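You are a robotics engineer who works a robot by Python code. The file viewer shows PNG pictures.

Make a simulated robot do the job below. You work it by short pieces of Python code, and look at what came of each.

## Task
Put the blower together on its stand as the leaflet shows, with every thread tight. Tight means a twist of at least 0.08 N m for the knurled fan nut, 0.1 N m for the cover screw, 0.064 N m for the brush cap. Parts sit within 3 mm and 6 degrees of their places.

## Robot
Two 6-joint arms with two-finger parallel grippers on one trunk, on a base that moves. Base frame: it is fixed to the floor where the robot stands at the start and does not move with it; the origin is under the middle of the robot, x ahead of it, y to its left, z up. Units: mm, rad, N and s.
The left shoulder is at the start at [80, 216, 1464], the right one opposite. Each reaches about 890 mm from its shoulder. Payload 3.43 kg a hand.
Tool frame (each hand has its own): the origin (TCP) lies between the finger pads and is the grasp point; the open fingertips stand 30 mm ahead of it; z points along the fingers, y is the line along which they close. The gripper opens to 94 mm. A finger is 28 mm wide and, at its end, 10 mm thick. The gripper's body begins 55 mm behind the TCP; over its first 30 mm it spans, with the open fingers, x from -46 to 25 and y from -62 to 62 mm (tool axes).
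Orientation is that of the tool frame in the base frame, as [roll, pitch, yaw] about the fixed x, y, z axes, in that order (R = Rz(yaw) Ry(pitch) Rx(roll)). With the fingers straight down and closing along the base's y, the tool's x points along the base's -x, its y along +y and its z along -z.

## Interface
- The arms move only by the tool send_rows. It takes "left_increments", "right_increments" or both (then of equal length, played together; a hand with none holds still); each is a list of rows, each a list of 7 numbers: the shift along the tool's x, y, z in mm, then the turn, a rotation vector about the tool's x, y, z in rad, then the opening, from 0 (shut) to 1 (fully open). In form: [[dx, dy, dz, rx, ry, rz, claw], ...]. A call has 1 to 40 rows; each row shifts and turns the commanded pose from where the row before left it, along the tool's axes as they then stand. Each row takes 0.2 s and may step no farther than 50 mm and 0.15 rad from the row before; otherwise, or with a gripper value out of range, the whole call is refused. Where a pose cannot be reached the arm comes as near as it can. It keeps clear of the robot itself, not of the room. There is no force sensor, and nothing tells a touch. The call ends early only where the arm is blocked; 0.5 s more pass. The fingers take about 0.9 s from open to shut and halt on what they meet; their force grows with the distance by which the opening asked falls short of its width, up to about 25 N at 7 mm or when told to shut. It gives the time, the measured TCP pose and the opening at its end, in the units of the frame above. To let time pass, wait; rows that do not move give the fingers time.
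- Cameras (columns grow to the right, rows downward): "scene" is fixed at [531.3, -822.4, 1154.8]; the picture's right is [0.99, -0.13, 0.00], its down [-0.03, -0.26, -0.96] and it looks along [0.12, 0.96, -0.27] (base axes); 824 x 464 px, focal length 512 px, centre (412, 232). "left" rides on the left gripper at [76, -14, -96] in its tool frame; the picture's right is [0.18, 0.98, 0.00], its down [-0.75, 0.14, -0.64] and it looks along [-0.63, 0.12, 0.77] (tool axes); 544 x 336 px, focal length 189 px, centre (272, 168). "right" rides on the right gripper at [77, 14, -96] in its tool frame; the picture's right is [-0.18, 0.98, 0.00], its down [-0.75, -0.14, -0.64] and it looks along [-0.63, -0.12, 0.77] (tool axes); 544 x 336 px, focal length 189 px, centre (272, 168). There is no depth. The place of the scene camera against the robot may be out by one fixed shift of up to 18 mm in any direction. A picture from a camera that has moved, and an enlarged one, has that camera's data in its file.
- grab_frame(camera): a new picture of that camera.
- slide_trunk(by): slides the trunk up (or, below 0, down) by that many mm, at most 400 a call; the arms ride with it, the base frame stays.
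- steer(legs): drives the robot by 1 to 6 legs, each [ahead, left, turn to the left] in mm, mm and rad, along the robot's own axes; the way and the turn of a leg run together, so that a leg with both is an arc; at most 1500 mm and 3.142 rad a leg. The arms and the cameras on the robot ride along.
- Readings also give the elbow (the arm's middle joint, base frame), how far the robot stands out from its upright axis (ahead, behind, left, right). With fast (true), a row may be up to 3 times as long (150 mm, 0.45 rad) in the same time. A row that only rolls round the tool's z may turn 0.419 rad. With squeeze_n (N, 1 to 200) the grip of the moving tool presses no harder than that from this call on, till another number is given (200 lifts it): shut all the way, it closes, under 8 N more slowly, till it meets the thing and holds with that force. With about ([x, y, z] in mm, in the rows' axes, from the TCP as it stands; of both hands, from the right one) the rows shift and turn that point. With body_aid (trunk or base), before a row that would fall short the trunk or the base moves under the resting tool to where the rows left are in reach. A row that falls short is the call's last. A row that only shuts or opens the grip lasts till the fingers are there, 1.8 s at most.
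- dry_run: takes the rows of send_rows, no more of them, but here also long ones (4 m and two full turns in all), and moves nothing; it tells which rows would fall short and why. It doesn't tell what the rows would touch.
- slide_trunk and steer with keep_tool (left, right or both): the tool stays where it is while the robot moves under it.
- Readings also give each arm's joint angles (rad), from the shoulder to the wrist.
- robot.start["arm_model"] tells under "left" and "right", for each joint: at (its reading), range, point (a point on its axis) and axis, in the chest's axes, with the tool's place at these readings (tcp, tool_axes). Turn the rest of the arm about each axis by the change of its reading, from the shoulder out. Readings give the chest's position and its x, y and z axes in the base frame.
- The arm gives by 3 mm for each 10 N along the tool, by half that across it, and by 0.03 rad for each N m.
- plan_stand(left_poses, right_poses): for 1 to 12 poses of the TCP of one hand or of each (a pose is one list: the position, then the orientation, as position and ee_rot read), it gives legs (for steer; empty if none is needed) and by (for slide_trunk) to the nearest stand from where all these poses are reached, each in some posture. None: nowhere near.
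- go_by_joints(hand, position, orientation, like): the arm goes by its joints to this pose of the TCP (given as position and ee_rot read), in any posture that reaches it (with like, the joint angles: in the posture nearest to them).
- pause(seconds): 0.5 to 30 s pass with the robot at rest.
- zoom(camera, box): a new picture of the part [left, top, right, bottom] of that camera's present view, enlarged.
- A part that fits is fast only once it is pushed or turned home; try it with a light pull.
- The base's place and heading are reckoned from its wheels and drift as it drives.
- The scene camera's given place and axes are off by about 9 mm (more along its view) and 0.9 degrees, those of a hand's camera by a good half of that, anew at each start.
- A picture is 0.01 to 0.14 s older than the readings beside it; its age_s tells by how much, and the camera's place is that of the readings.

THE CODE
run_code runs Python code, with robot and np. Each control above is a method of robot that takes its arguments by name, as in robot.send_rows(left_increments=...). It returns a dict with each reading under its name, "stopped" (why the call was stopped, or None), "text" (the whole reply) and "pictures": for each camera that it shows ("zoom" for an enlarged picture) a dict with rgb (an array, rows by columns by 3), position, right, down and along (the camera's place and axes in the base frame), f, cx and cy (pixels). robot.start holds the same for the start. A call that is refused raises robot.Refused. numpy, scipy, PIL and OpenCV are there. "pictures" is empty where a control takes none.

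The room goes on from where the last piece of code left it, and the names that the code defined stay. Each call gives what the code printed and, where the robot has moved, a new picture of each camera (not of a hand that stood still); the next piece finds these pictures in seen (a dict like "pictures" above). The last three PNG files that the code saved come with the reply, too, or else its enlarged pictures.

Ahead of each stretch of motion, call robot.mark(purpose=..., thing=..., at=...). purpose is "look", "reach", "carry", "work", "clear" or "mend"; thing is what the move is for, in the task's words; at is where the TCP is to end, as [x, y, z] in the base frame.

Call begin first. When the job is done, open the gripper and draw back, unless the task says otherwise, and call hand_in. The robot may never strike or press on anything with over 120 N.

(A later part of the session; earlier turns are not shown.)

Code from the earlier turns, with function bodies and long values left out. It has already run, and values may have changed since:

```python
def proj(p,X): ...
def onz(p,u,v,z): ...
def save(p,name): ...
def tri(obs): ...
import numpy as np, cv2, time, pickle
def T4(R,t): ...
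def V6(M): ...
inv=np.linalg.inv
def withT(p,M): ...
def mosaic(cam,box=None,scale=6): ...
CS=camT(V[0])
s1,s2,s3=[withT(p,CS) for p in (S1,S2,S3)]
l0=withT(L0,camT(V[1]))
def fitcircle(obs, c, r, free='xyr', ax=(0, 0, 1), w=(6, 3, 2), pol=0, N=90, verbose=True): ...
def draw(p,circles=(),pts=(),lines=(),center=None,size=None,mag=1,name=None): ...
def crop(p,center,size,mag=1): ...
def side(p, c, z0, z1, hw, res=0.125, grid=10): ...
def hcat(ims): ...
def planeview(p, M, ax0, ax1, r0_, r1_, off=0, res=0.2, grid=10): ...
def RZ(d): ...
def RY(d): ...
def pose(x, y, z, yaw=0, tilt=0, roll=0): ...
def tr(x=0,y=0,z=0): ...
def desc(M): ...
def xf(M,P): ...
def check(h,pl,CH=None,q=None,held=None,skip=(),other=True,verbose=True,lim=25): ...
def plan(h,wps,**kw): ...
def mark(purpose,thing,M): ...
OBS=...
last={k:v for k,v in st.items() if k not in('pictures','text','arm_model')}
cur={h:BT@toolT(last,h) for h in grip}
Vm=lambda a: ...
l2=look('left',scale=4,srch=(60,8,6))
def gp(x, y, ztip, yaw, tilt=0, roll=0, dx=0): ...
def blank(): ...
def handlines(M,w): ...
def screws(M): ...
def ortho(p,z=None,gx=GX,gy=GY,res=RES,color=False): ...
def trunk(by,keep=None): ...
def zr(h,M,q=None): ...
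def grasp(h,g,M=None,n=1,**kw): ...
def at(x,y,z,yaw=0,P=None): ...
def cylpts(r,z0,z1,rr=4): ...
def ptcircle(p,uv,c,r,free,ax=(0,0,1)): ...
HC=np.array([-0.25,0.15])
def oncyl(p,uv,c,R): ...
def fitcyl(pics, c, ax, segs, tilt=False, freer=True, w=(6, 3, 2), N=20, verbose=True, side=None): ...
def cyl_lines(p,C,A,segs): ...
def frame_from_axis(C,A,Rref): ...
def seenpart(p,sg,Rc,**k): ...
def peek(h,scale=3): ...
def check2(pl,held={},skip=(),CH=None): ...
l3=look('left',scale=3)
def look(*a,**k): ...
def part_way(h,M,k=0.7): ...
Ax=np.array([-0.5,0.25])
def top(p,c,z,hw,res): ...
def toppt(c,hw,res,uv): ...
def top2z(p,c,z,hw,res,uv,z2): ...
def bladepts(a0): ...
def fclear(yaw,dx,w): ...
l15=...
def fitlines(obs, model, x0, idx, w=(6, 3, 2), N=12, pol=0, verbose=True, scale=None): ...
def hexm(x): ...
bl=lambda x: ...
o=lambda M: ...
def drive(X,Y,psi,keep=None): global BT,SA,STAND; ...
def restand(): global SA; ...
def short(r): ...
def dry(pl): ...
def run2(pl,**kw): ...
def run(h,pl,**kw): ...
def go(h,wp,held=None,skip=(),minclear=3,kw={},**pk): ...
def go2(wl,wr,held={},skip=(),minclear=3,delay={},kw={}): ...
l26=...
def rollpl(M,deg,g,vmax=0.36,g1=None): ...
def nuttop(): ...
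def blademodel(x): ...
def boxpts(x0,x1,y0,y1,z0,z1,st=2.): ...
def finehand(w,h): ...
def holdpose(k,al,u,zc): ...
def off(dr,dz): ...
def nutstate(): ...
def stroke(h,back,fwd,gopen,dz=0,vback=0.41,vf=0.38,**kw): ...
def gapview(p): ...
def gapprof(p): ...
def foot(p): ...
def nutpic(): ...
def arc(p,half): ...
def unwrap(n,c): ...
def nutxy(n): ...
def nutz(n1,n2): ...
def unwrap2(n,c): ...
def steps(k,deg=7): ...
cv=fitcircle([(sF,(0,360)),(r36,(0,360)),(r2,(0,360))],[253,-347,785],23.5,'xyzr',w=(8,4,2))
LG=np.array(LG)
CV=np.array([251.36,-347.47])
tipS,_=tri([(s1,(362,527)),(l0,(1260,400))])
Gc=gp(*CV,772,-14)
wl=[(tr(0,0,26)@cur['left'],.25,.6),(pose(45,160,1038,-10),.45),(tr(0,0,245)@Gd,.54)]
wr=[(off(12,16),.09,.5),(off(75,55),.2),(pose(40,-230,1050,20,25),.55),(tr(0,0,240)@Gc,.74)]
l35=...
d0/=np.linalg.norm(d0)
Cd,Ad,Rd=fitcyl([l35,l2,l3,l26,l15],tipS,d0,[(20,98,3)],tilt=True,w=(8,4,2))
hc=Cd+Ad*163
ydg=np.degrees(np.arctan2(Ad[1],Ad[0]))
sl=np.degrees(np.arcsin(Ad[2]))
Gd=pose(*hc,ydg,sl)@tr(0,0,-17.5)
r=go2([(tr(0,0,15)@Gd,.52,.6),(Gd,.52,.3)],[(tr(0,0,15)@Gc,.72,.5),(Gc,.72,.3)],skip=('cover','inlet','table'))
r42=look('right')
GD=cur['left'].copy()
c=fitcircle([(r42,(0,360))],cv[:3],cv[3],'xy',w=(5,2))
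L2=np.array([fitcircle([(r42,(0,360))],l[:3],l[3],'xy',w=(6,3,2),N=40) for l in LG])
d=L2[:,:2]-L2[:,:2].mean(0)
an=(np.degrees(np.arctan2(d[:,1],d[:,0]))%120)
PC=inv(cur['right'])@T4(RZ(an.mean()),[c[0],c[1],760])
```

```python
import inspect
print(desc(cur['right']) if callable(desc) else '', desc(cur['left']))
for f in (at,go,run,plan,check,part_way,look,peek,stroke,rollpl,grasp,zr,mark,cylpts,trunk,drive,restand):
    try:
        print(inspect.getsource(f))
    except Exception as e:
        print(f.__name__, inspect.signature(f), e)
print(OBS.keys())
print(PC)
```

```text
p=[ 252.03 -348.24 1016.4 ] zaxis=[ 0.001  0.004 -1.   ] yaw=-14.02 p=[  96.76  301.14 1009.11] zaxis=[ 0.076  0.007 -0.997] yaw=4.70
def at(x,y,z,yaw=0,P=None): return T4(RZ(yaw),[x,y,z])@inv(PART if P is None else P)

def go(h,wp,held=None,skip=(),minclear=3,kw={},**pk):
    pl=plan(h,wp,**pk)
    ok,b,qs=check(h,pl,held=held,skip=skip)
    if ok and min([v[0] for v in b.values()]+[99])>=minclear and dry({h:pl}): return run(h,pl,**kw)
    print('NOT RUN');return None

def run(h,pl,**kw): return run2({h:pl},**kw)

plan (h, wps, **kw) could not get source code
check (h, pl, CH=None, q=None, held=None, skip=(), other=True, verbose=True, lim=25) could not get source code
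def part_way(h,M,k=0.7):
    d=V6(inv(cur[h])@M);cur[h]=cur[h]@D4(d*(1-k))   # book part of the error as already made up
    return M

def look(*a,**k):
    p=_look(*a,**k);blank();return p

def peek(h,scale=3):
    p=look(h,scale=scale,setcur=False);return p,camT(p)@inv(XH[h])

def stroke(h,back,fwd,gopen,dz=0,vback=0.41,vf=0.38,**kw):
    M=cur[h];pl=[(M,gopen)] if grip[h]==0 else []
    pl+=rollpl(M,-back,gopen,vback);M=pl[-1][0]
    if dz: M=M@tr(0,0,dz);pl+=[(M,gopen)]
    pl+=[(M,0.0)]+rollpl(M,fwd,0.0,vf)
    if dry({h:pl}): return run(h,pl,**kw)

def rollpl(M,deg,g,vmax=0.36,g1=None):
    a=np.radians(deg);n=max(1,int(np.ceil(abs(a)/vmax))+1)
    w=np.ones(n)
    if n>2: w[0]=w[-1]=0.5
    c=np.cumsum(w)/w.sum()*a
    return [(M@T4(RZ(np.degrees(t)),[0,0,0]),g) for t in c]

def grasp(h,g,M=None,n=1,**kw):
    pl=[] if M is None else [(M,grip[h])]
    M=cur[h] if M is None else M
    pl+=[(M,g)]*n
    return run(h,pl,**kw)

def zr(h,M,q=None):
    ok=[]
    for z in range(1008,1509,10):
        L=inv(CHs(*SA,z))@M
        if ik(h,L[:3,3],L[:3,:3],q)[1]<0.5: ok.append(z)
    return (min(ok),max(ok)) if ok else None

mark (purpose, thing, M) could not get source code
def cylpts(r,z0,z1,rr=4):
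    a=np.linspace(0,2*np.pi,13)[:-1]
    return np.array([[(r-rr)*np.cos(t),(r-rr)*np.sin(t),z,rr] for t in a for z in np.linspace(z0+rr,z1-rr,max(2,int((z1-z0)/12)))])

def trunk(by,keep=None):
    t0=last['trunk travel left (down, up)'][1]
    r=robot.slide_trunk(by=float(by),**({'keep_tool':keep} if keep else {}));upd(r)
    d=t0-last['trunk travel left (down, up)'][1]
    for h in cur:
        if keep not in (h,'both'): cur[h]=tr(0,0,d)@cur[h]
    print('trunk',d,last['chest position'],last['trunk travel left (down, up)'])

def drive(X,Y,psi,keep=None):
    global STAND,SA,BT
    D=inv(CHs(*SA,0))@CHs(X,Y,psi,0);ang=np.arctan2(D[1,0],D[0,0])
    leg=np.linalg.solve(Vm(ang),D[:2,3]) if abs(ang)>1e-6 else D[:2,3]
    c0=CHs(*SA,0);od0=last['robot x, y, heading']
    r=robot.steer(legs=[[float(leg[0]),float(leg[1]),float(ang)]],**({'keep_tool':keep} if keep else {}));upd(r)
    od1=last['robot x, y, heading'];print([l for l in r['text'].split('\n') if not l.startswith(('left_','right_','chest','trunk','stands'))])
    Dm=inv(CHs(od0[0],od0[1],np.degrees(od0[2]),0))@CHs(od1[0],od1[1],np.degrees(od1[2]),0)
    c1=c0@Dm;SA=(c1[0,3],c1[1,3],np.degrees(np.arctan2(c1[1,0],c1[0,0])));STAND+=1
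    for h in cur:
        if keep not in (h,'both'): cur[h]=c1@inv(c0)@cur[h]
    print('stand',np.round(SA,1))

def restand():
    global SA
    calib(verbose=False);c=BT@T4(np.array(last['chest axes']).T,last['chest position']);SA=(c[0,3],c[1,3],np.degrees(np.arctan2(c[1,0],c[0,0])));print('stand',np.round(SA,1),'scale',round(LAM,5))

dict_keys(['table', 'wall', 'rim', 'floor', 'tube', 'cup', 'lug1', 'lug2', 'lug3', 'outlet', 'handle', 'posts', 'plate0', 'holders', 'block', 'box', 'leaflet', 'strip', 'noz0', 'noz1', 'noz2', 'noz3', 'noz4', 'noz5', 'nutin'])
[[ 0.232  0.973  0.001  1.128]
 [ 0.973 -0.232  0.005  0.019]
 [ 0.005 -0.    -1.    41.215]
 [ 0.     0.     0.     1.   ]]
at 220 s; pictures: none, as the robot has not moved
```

```python
s=robot.grab_frame(camera='scene')['pictures']['scene']
r_=robot.grab_frame(camera='right')['pictures']['right']
from PIL import Image
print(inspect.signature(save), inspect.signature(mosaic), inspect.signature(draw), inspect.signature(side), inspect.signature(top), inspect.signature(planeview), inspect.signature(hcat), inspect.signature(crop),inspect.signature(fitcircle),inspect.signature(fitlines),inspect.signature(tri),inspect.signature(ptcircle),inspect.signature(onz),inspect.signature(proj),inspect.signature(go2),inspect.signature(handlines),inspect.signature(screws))
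Image.fromarray(s['rgb']).resize((1648,928),Image.LANCZOS).save('a.png')
Image.fromarray(r_['rgb']).resize((1088,672),Image.LANCZOS).save('b.png')
import os;print(os.getcwd(),os.listdir('.'))
```

```text
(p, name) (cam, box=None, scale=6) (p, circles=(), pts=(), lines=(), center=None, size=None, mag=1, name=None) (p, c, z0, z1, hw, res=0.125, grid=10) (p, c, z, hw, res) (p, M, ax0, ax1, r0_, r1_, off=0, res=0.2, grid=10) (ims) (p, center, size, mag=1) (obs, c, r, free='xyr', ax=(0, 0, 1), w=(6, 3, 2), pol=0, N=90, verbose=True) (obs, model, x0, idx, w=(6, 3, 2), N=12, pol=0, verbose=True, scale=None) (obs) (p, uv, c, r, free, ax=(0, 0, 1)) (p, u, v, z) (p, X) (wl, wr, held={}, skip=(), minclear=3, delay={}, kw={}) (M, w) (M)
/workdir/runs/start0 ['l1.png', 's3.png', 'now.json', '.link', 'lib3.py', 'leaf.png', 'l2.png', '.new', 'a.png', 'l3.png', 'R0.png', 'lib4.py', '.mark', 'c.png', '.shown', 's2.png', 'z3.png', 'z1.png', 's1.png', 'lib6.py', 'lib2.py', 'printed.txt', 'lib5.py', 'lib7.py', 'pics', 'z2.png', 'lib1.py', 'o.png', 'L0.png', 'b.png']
at 220 s; pictures: a.png, b.png
```

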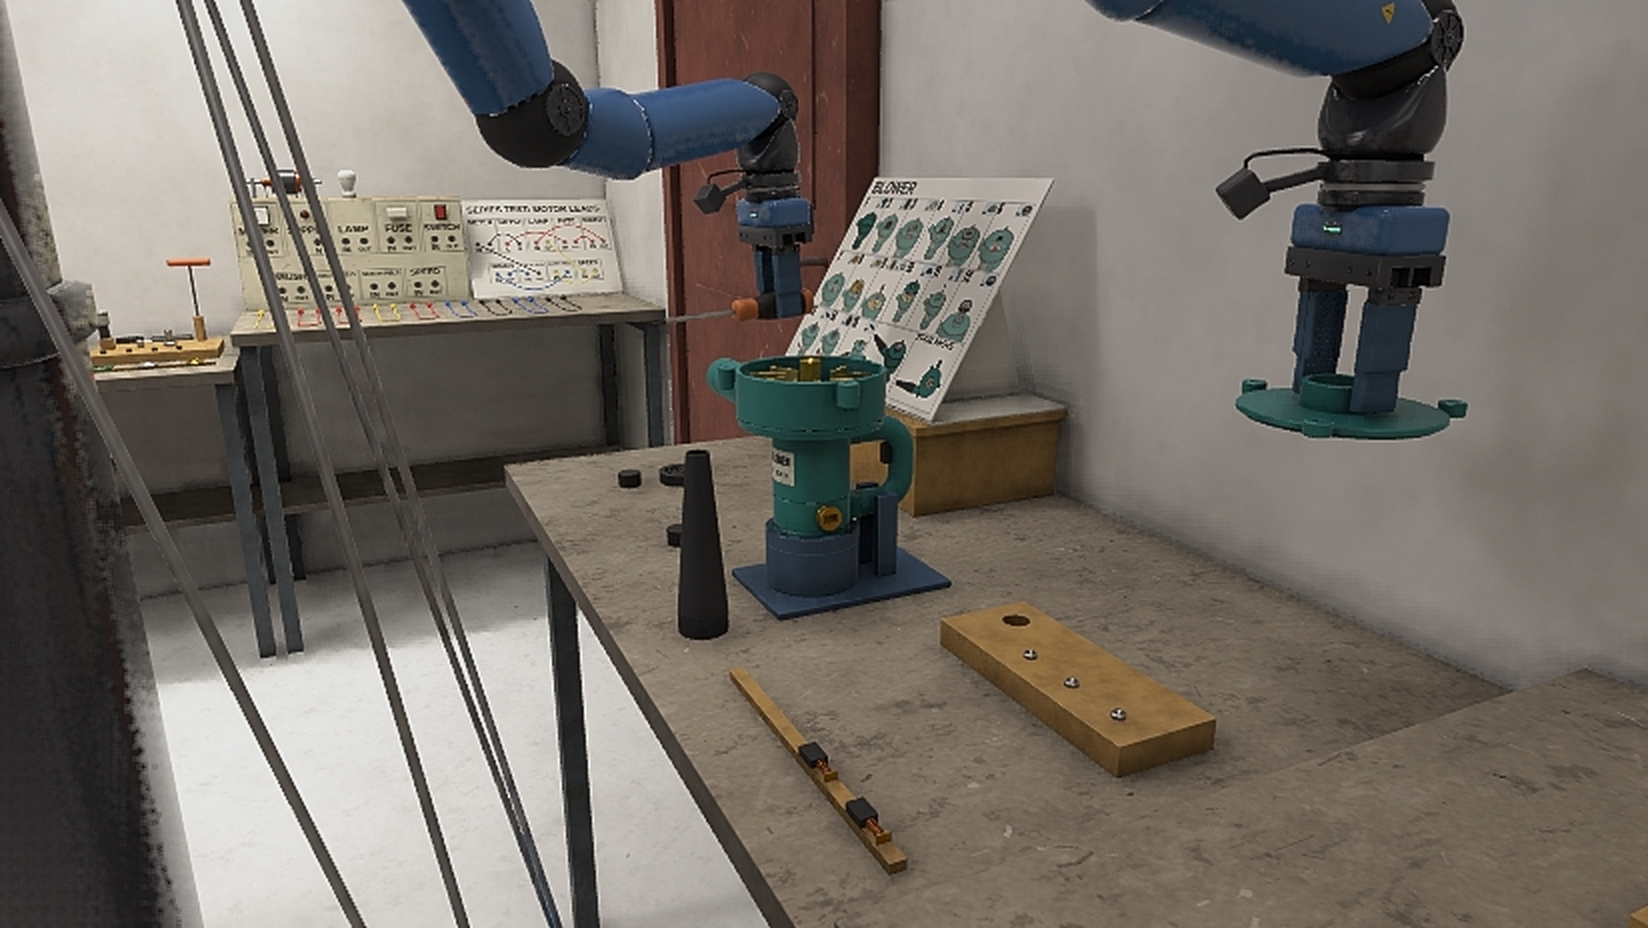

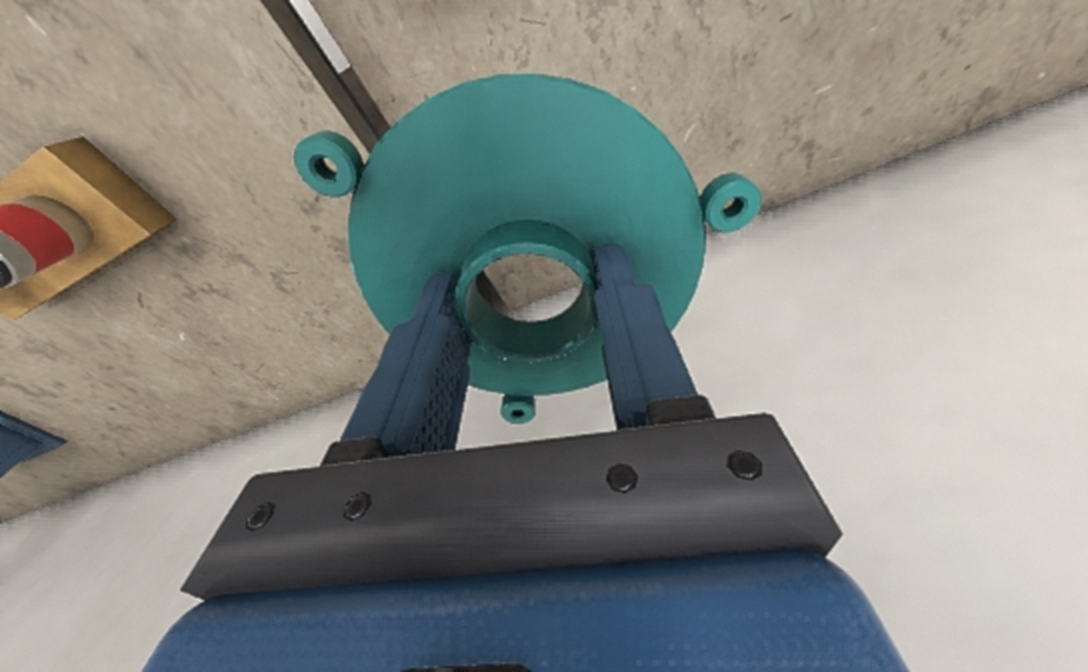

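View /workdir/runs/start0/leaf.png

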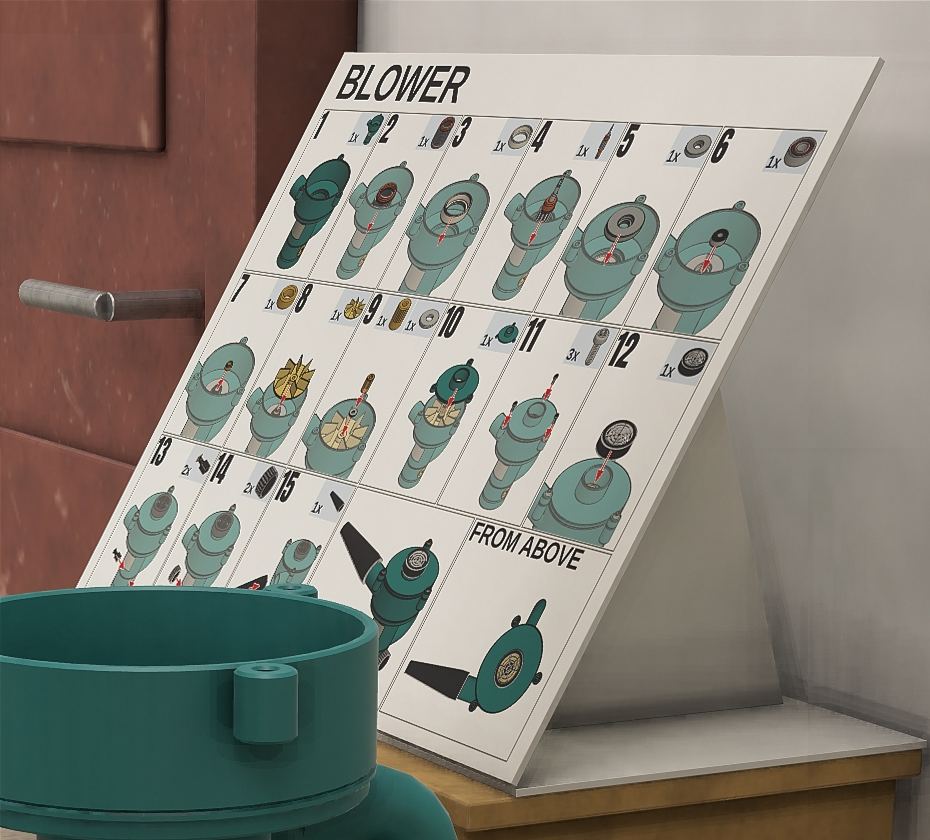

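```python
def coverpts():
    P=[]
    for r in (64,50,35):
        for a in np.linspace(0,2*np.pi,25)[:-1]: P.append((r*np.cos(a),r*np.sin(a),4,4))
    for a in np.radians([0,120,240]): P.append((76.1*np.cos(a),76.1*np.sin(a),8,5))
    return xf(PC,np.array(P))
hp=coverpts()
M1=at(200,-280,999,100,PC);M2=at(20,-27,997,147,PC);M3=at(*HC,983,150,PC)
mark('carry','cover',at(*HC,970,150,PC))
r=go('right',[(M1,0),(M2,0),(at(*HC,993,150,PC),0),(M3,0,.5)],held=hp)
if r:
    r40=look('right');s40=withT(mosaic('scene',(345,130,465,230),6),CS)
    save(hcat([r40['rgb']]),'a');save(s40['rgb'],'b')
```

```text
right rows 13 unreach [] q_end [-0.77  0.48  0.    1.29  0.01 -1.77 -0.03] maxdq 0.25 
  near {('held', 'rim'): (10.1, 12), ('held', 'lug2'): (10.3, 12), ('held', 'nutin'): (14.4, 10), ('hand', 'nutin'): (22.5, 12), ('held', 'lug1'): (10.3, 12), ('held', 'lug3'): (10.4, 12), ('held', 'outlet'): (12.2, 12)}
t 222.6 right read p=[   0.07    0.88 1025.71] zaxis=[-0.001 -0.002 -1.   ] yaw=46.71 w 51.3
loc n 1647 med 0.034 sd [0.01 0.01 0.  ]
right seen p=[  -0.41    0.67 1024.73] zaxis=[-0.002 -0.001 -1.   ] yaw=46.78 diff(tool) [ 0.91  0.72 -0.52] [ 0.005  0.001 -0.003]
at 223 s; pictures: scene, right, a.png, b.png
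```

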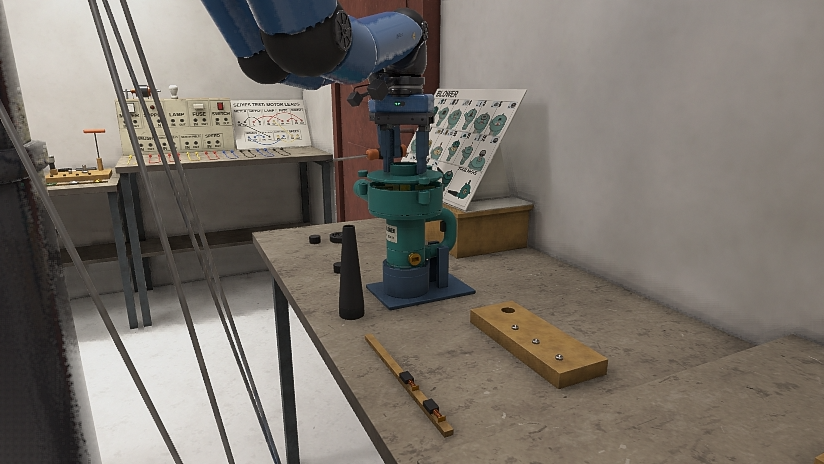

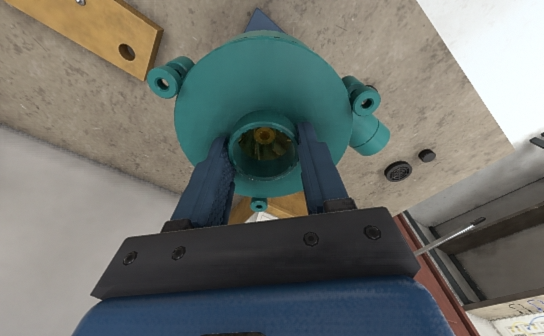

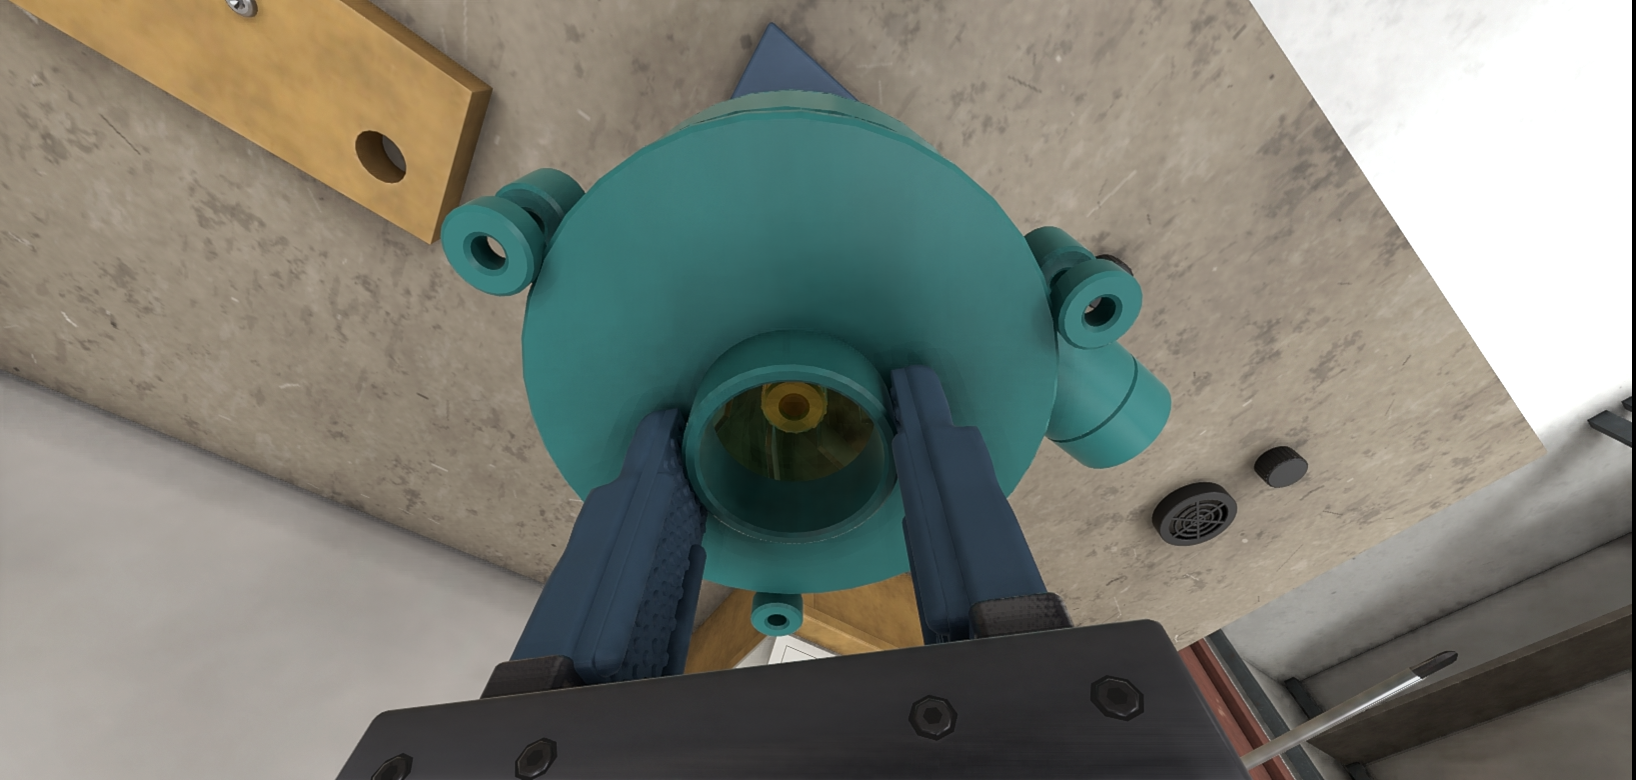

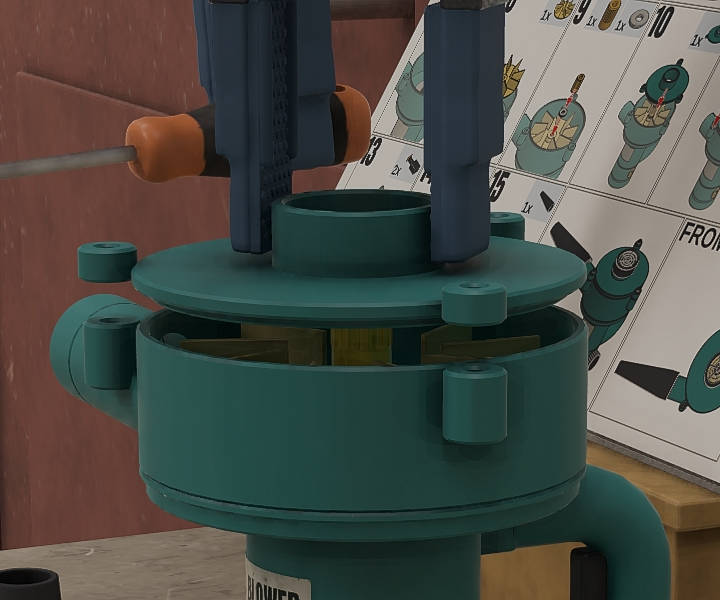

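```python
Cv=cur['right']@PC;print(desc(Cv),np.degrees(np.arctan2(Cv[1,0],Cv[0,0])))
H=[]
for a in (0,120,240):
    c=xf(Cv,np.array([76.1*np.cos(np.radians(a)),76.1*np.sin(np.radians(a)),12.7]))
    print(a,c.round(2));x=fitcircle([(r40,(0,360))],c-[0,0,.6],3.3,'xy',w=(4,3,2));H.append(x)
HL=[(-66.3,38.4),(-0.45,-75.9),(66.1,38.65)]
cs=[(h[:3],3.3) for h in H]+[((x,y,972.7),8.5) for x,y in HL]+[((x,y,972.7),2.8) for x,y in HL]
save(hcat([draw(r40,cs,center=H[0][:3],size=260,mag=3),draw(r40,cs,center=H[1][:3],size=260,mag=3)]),'a')
save(draw(s40,cs+[(xf(Cv,np.array([0,0,3.])),68.3),(xf(Cv,np.array([0,0,0.])),63.5)],center=(0,0,975),size=(620,300),mag=2.5),'b')
```

```text
p=[ -1.26  -0.19 983.52] zaxis=[-0.003  0.004  1.   ] yaw=150.19 150.19107195740395
0 [-67.33  37.69 995.86]
circle [-67.32  37.63 995.26   3.3 ] n 84 med 0.1
120 [ -1.05 -76.24 996.54]
circle [ -1.05 -76.18 995.94   3.3 ] n 89 med 0.21
240 [ 64.48  38.13 996.27]
circle [ 64.43  38.17 995.67   3.3 ] n 90 med 0.18
at 223 s; pictures: a.png, b.png
```

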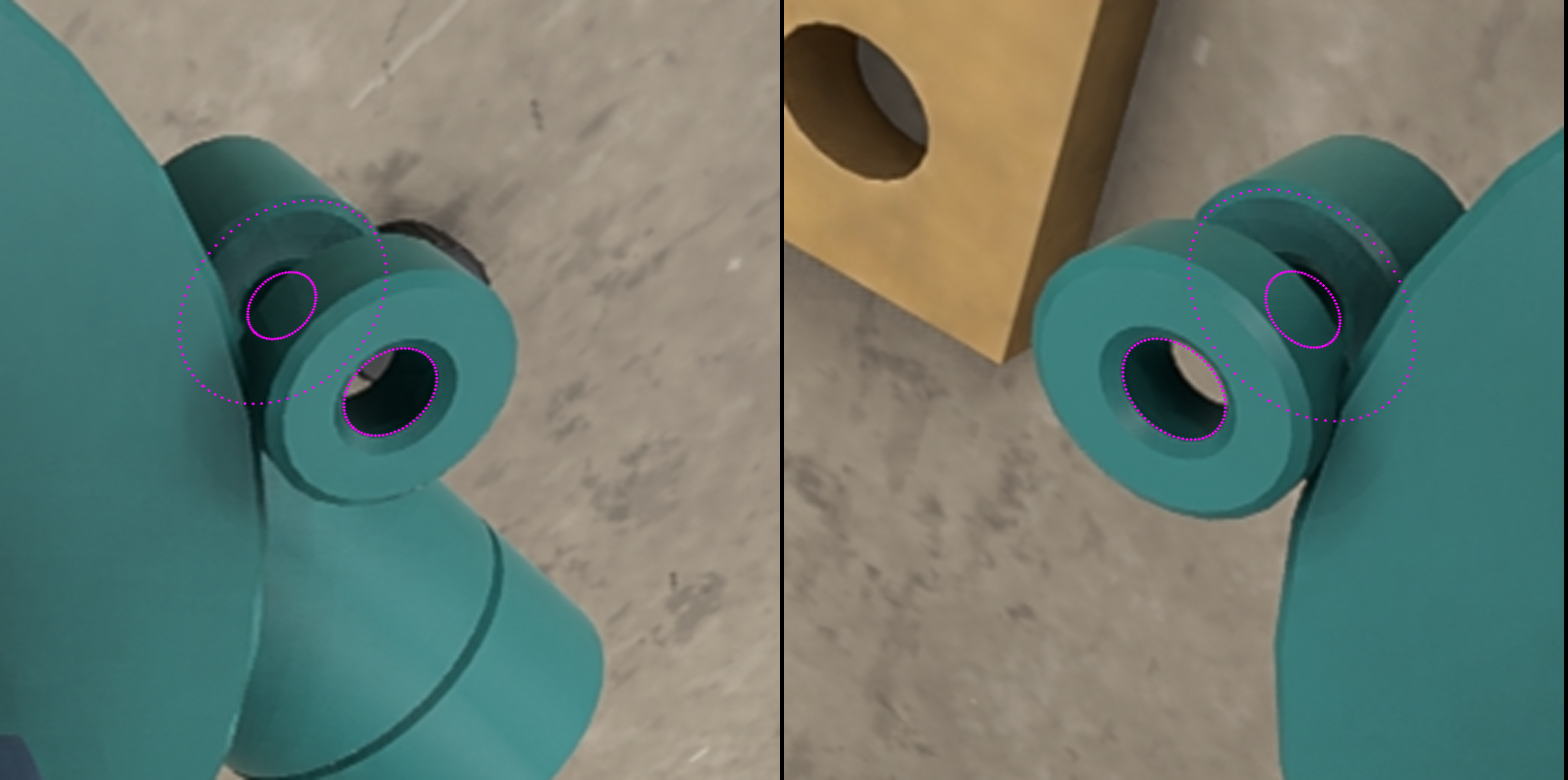

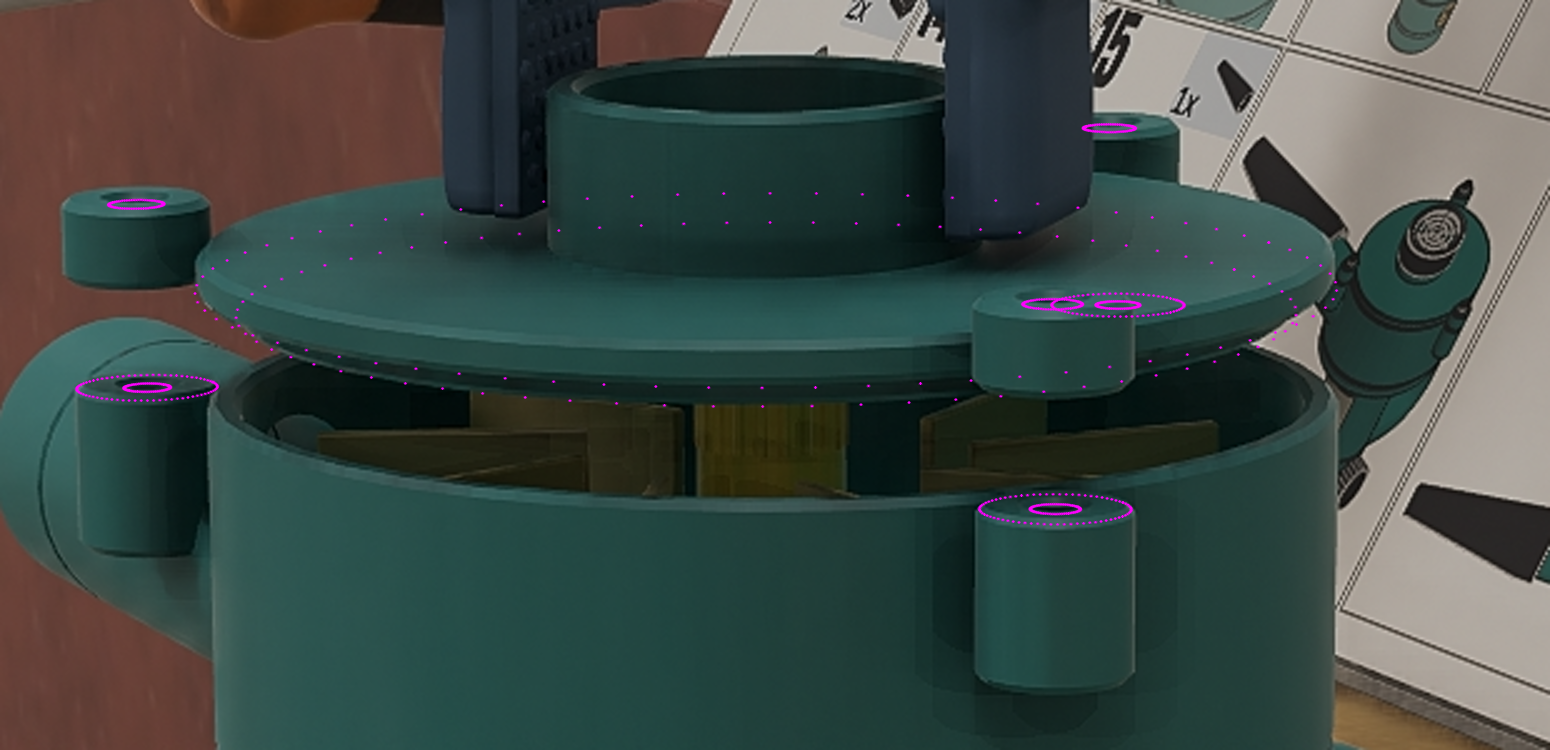

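```python
M=part_way('right',at(*HC,975.5,150,PC),0.8)
r=go('right',[(M,0,.4),(at(*HC,967,150,PC),0,.15)],skip=list(OBS))
r41,Tn=peek('right');Cv=Tn@PC;print(desc(Cv))
s41=withT(mosaic('scene',(345,130,465,230),6),CS)
save(crop(s41,(0,0,975),(620,300),2.5)['rgb'],'b');save(r41['rgb'],'a')
```

```text
right rows 4 unreach [] q_end [-0.77  0.48  0.    1.24  0.01 -1.72 -0.03] maxdq 0.02 
  near {}
t 223.5 right read p=[   2.43    2.01 1011.21] zaxis=[-0.008  0.002 -1.   ] yaw=46.77 w 51.3
loc n 1616 med 0.034 sd [0.01 0.01 0.  ]
right seen p=[   0.99    1.5  1011.57] zaxis=[-0.007  0.    -1.   ] yaw=46.73 diff(tool) [-0.66  0.29 -3.36] [ 0.     0.004 -0.003]
p=[ -0.1    0.7  970.36] zaxis=[0.003 0.003 1.   ] yaw=150.14
at 224 s; pictures: scene, right, b.png, a.png
```

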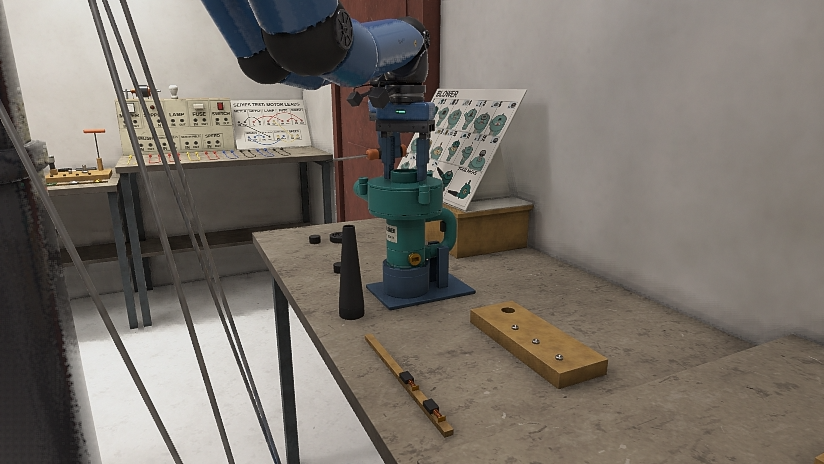

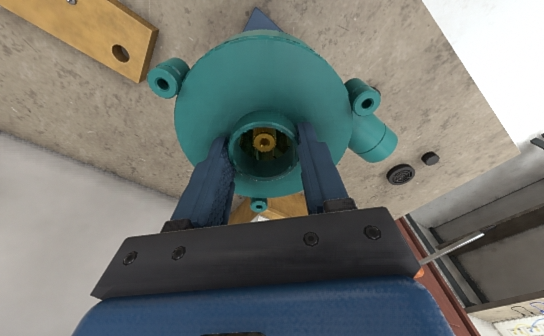

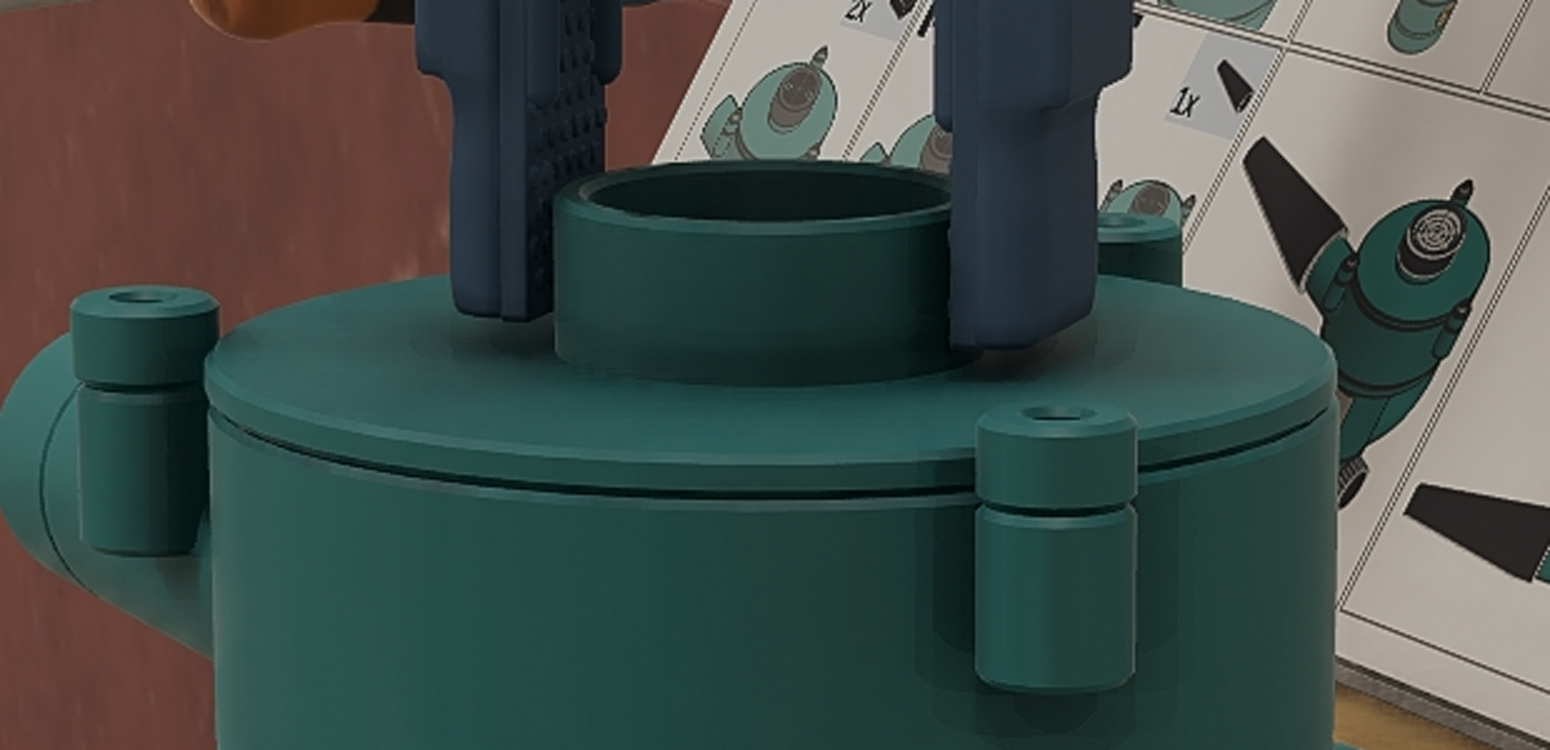

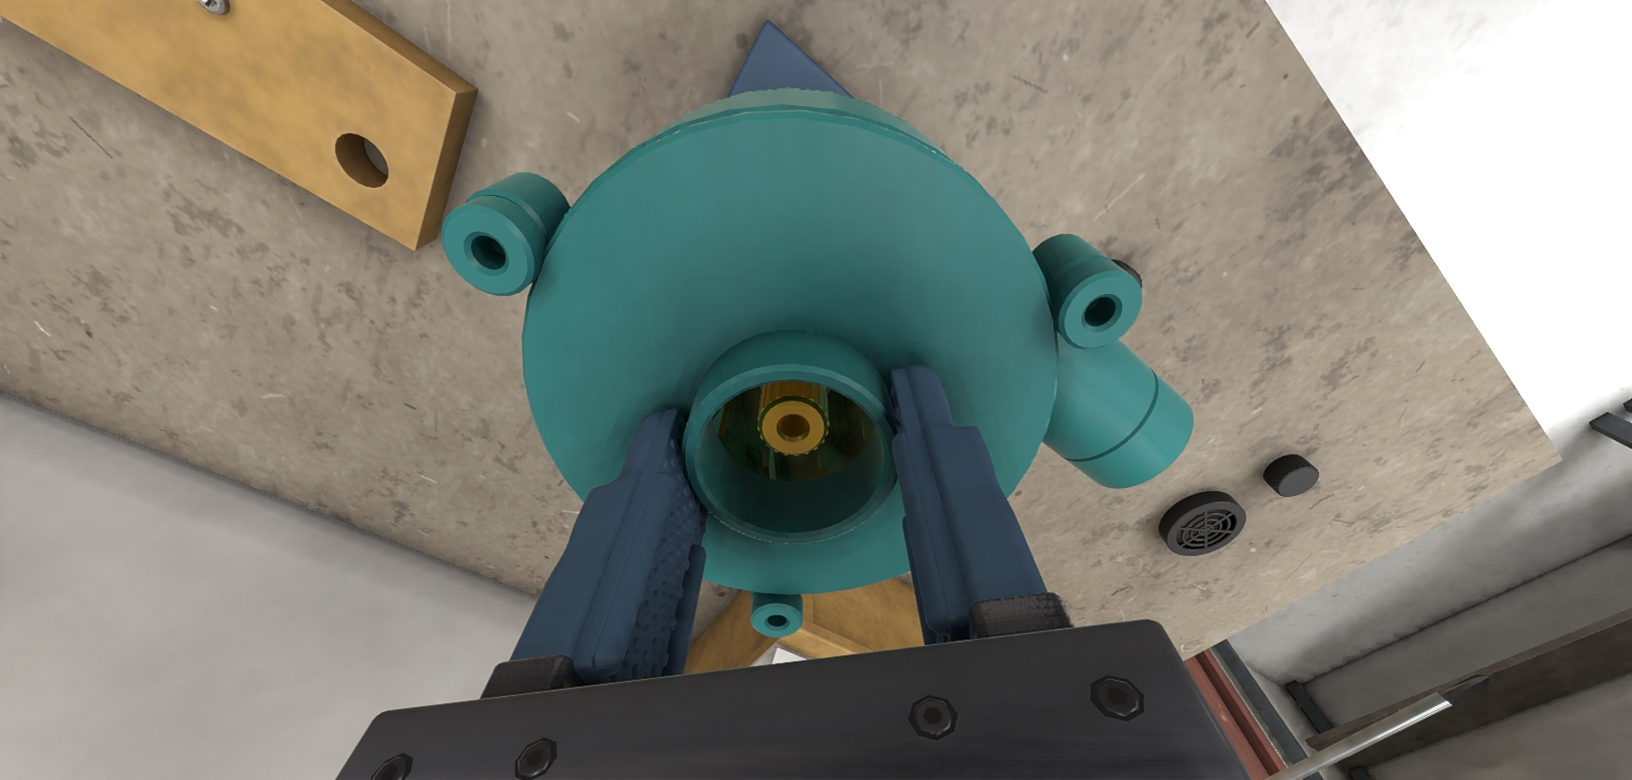

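```python
mark('work','cover',at(*HC,970,150,PC))
r=run('right',[(cur['right']@tr(0,0,1.5),0),(cur['right']@tr(0,0,3),0)])
r42,Tn=peek('right');Cv=Tn@PC;print(desc(Cv))
s42=withT(mosaic('scene',(345,130,465,230),6),CS)
H=[]
for a in (0,120,240):
    c=xf(Cv,np.array([76.1*np.cos(np.radians(a)),76.1*np.sin(np.radians(a)),12.7]))
    x=fitcircle([(r42,(0,360))],c-[0,0,.6],3.3,'xy',w=(4,3,2));H.append(x)
save(crop(s42,(0,0,975),(620,300),2.5)['rgb'],'b')
```

```text
t 224.1 right read p=[   2.36    2.14 1011.21] zaxis=[-0.009  0.001 -1.   ] yaw=46.77 w 51.3
loc n 1614 med 0.035 sd [0.01 0.01 0.  ]
right seen p=[   0.91    1.63 1011.55] zaxis=[-0.007 -0.    -1.   ] yaw=46.74 diff(tool) [-0.7   0.43 -6.34] [ 0.001  0.004 -0.003]
p=[ -0.17   0.81 970.35] zaxis=[0.003 0.003 1.   ] yaw=150.15
circle [-66.12  38.62 982.49   3.3 ] n 90 med 0.15
circle [ -0.02 -75.13 982.7    3.3 ] n 90 med 0.13
circle [ 65.87  39.25 982.15   3.3 ] n 90 med 0.21
at 224 s; pictures: scene, a.png, b.png
```

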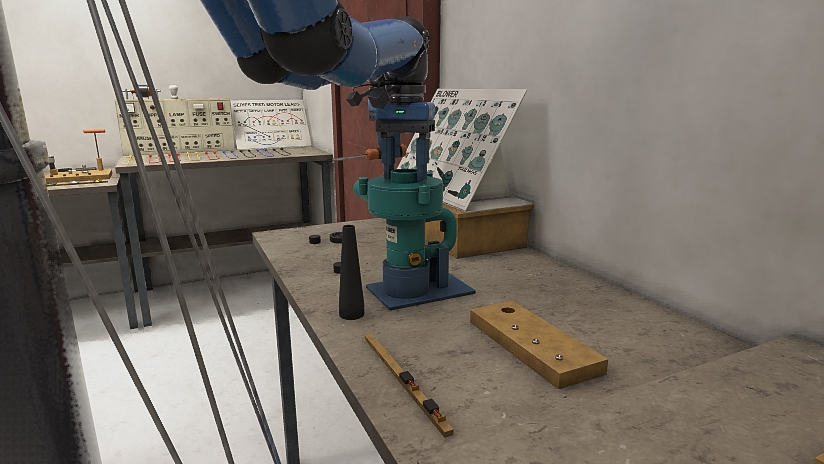

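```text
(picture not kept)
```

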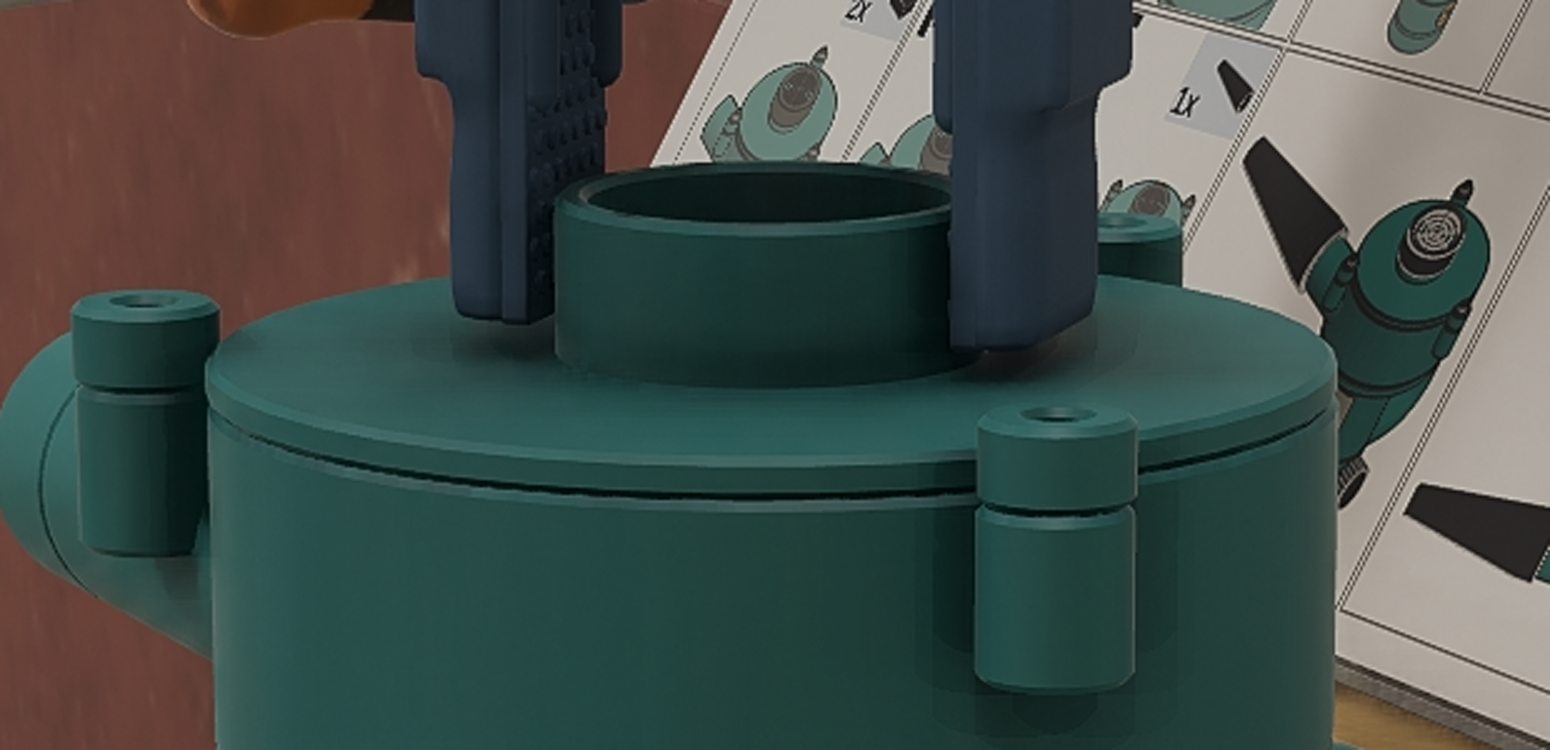

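```python
LUG=[h[:2].copy() for h in H]
for y in (-250.1,-300,-350.1):
    for yaw in (-20,0,20,45):
        print(y,yaw,zr('right',gp(69.3,y,784.5,yaw,0)),zr('right',gp(69.3,y,800,yaw,0)))
for l in LUG: print(l,zr('right',gp(*l,983.5,30,0)),zr('right',gp(*l,1012,30,0)))
print(zr('left',GD),zr('left',cur['left']),desc(GD))
sb=withT(mosaic('scene',(495,315,575,370),6),CS)
save(cv2.resize(sb['rgb'],None,fx=3,fy=3,interpolation=cv2.INTER_CUBIC),'a')
lf=mosaic('left',(0,0,544,336),3);save(lf['rgb'],'b')
```

```text
-250.1 -20 (1258, 1508) (1268, 1508)
-250.1 0 (1258, 1508) (1268, 1508)
-250.1 20 (1258, 1508) (1268, 1508)
-250.1 45 (1258, 1508) (1268, 1508)
-300 -20 (1258, 1508) (1278, 1508)
-300 0 (1258, 1508) (1278, 1508)
-300 20 (1258, 1508) (1278, 1508)
-300 45 (1258, 1508) (1278, 1508)
-350.1 -20 (1258, 1508) (1278, 1508)
-350.1 0 (1258, 1508) (1278, 1508)
-350.1 20 (1258, 1508) (1278, 1508)
-350.1 45 (1258, 1508) (1278, 1508)
[-66.123  38.616] (1428, 1508) (1458, 1508)
[ -0.02  -75.128] (1448, 1508) (1478, 1508)
[65.867 39.255] (1348, 1508) (1368, 1508)
(1178, 1448) (1388, 1508) p=[ 96.3  300.54 793.34] zaxis=[ 0.076  0.007 -0.997] yaw=4.70
at 224 s; pictures: a.png, b.png
```

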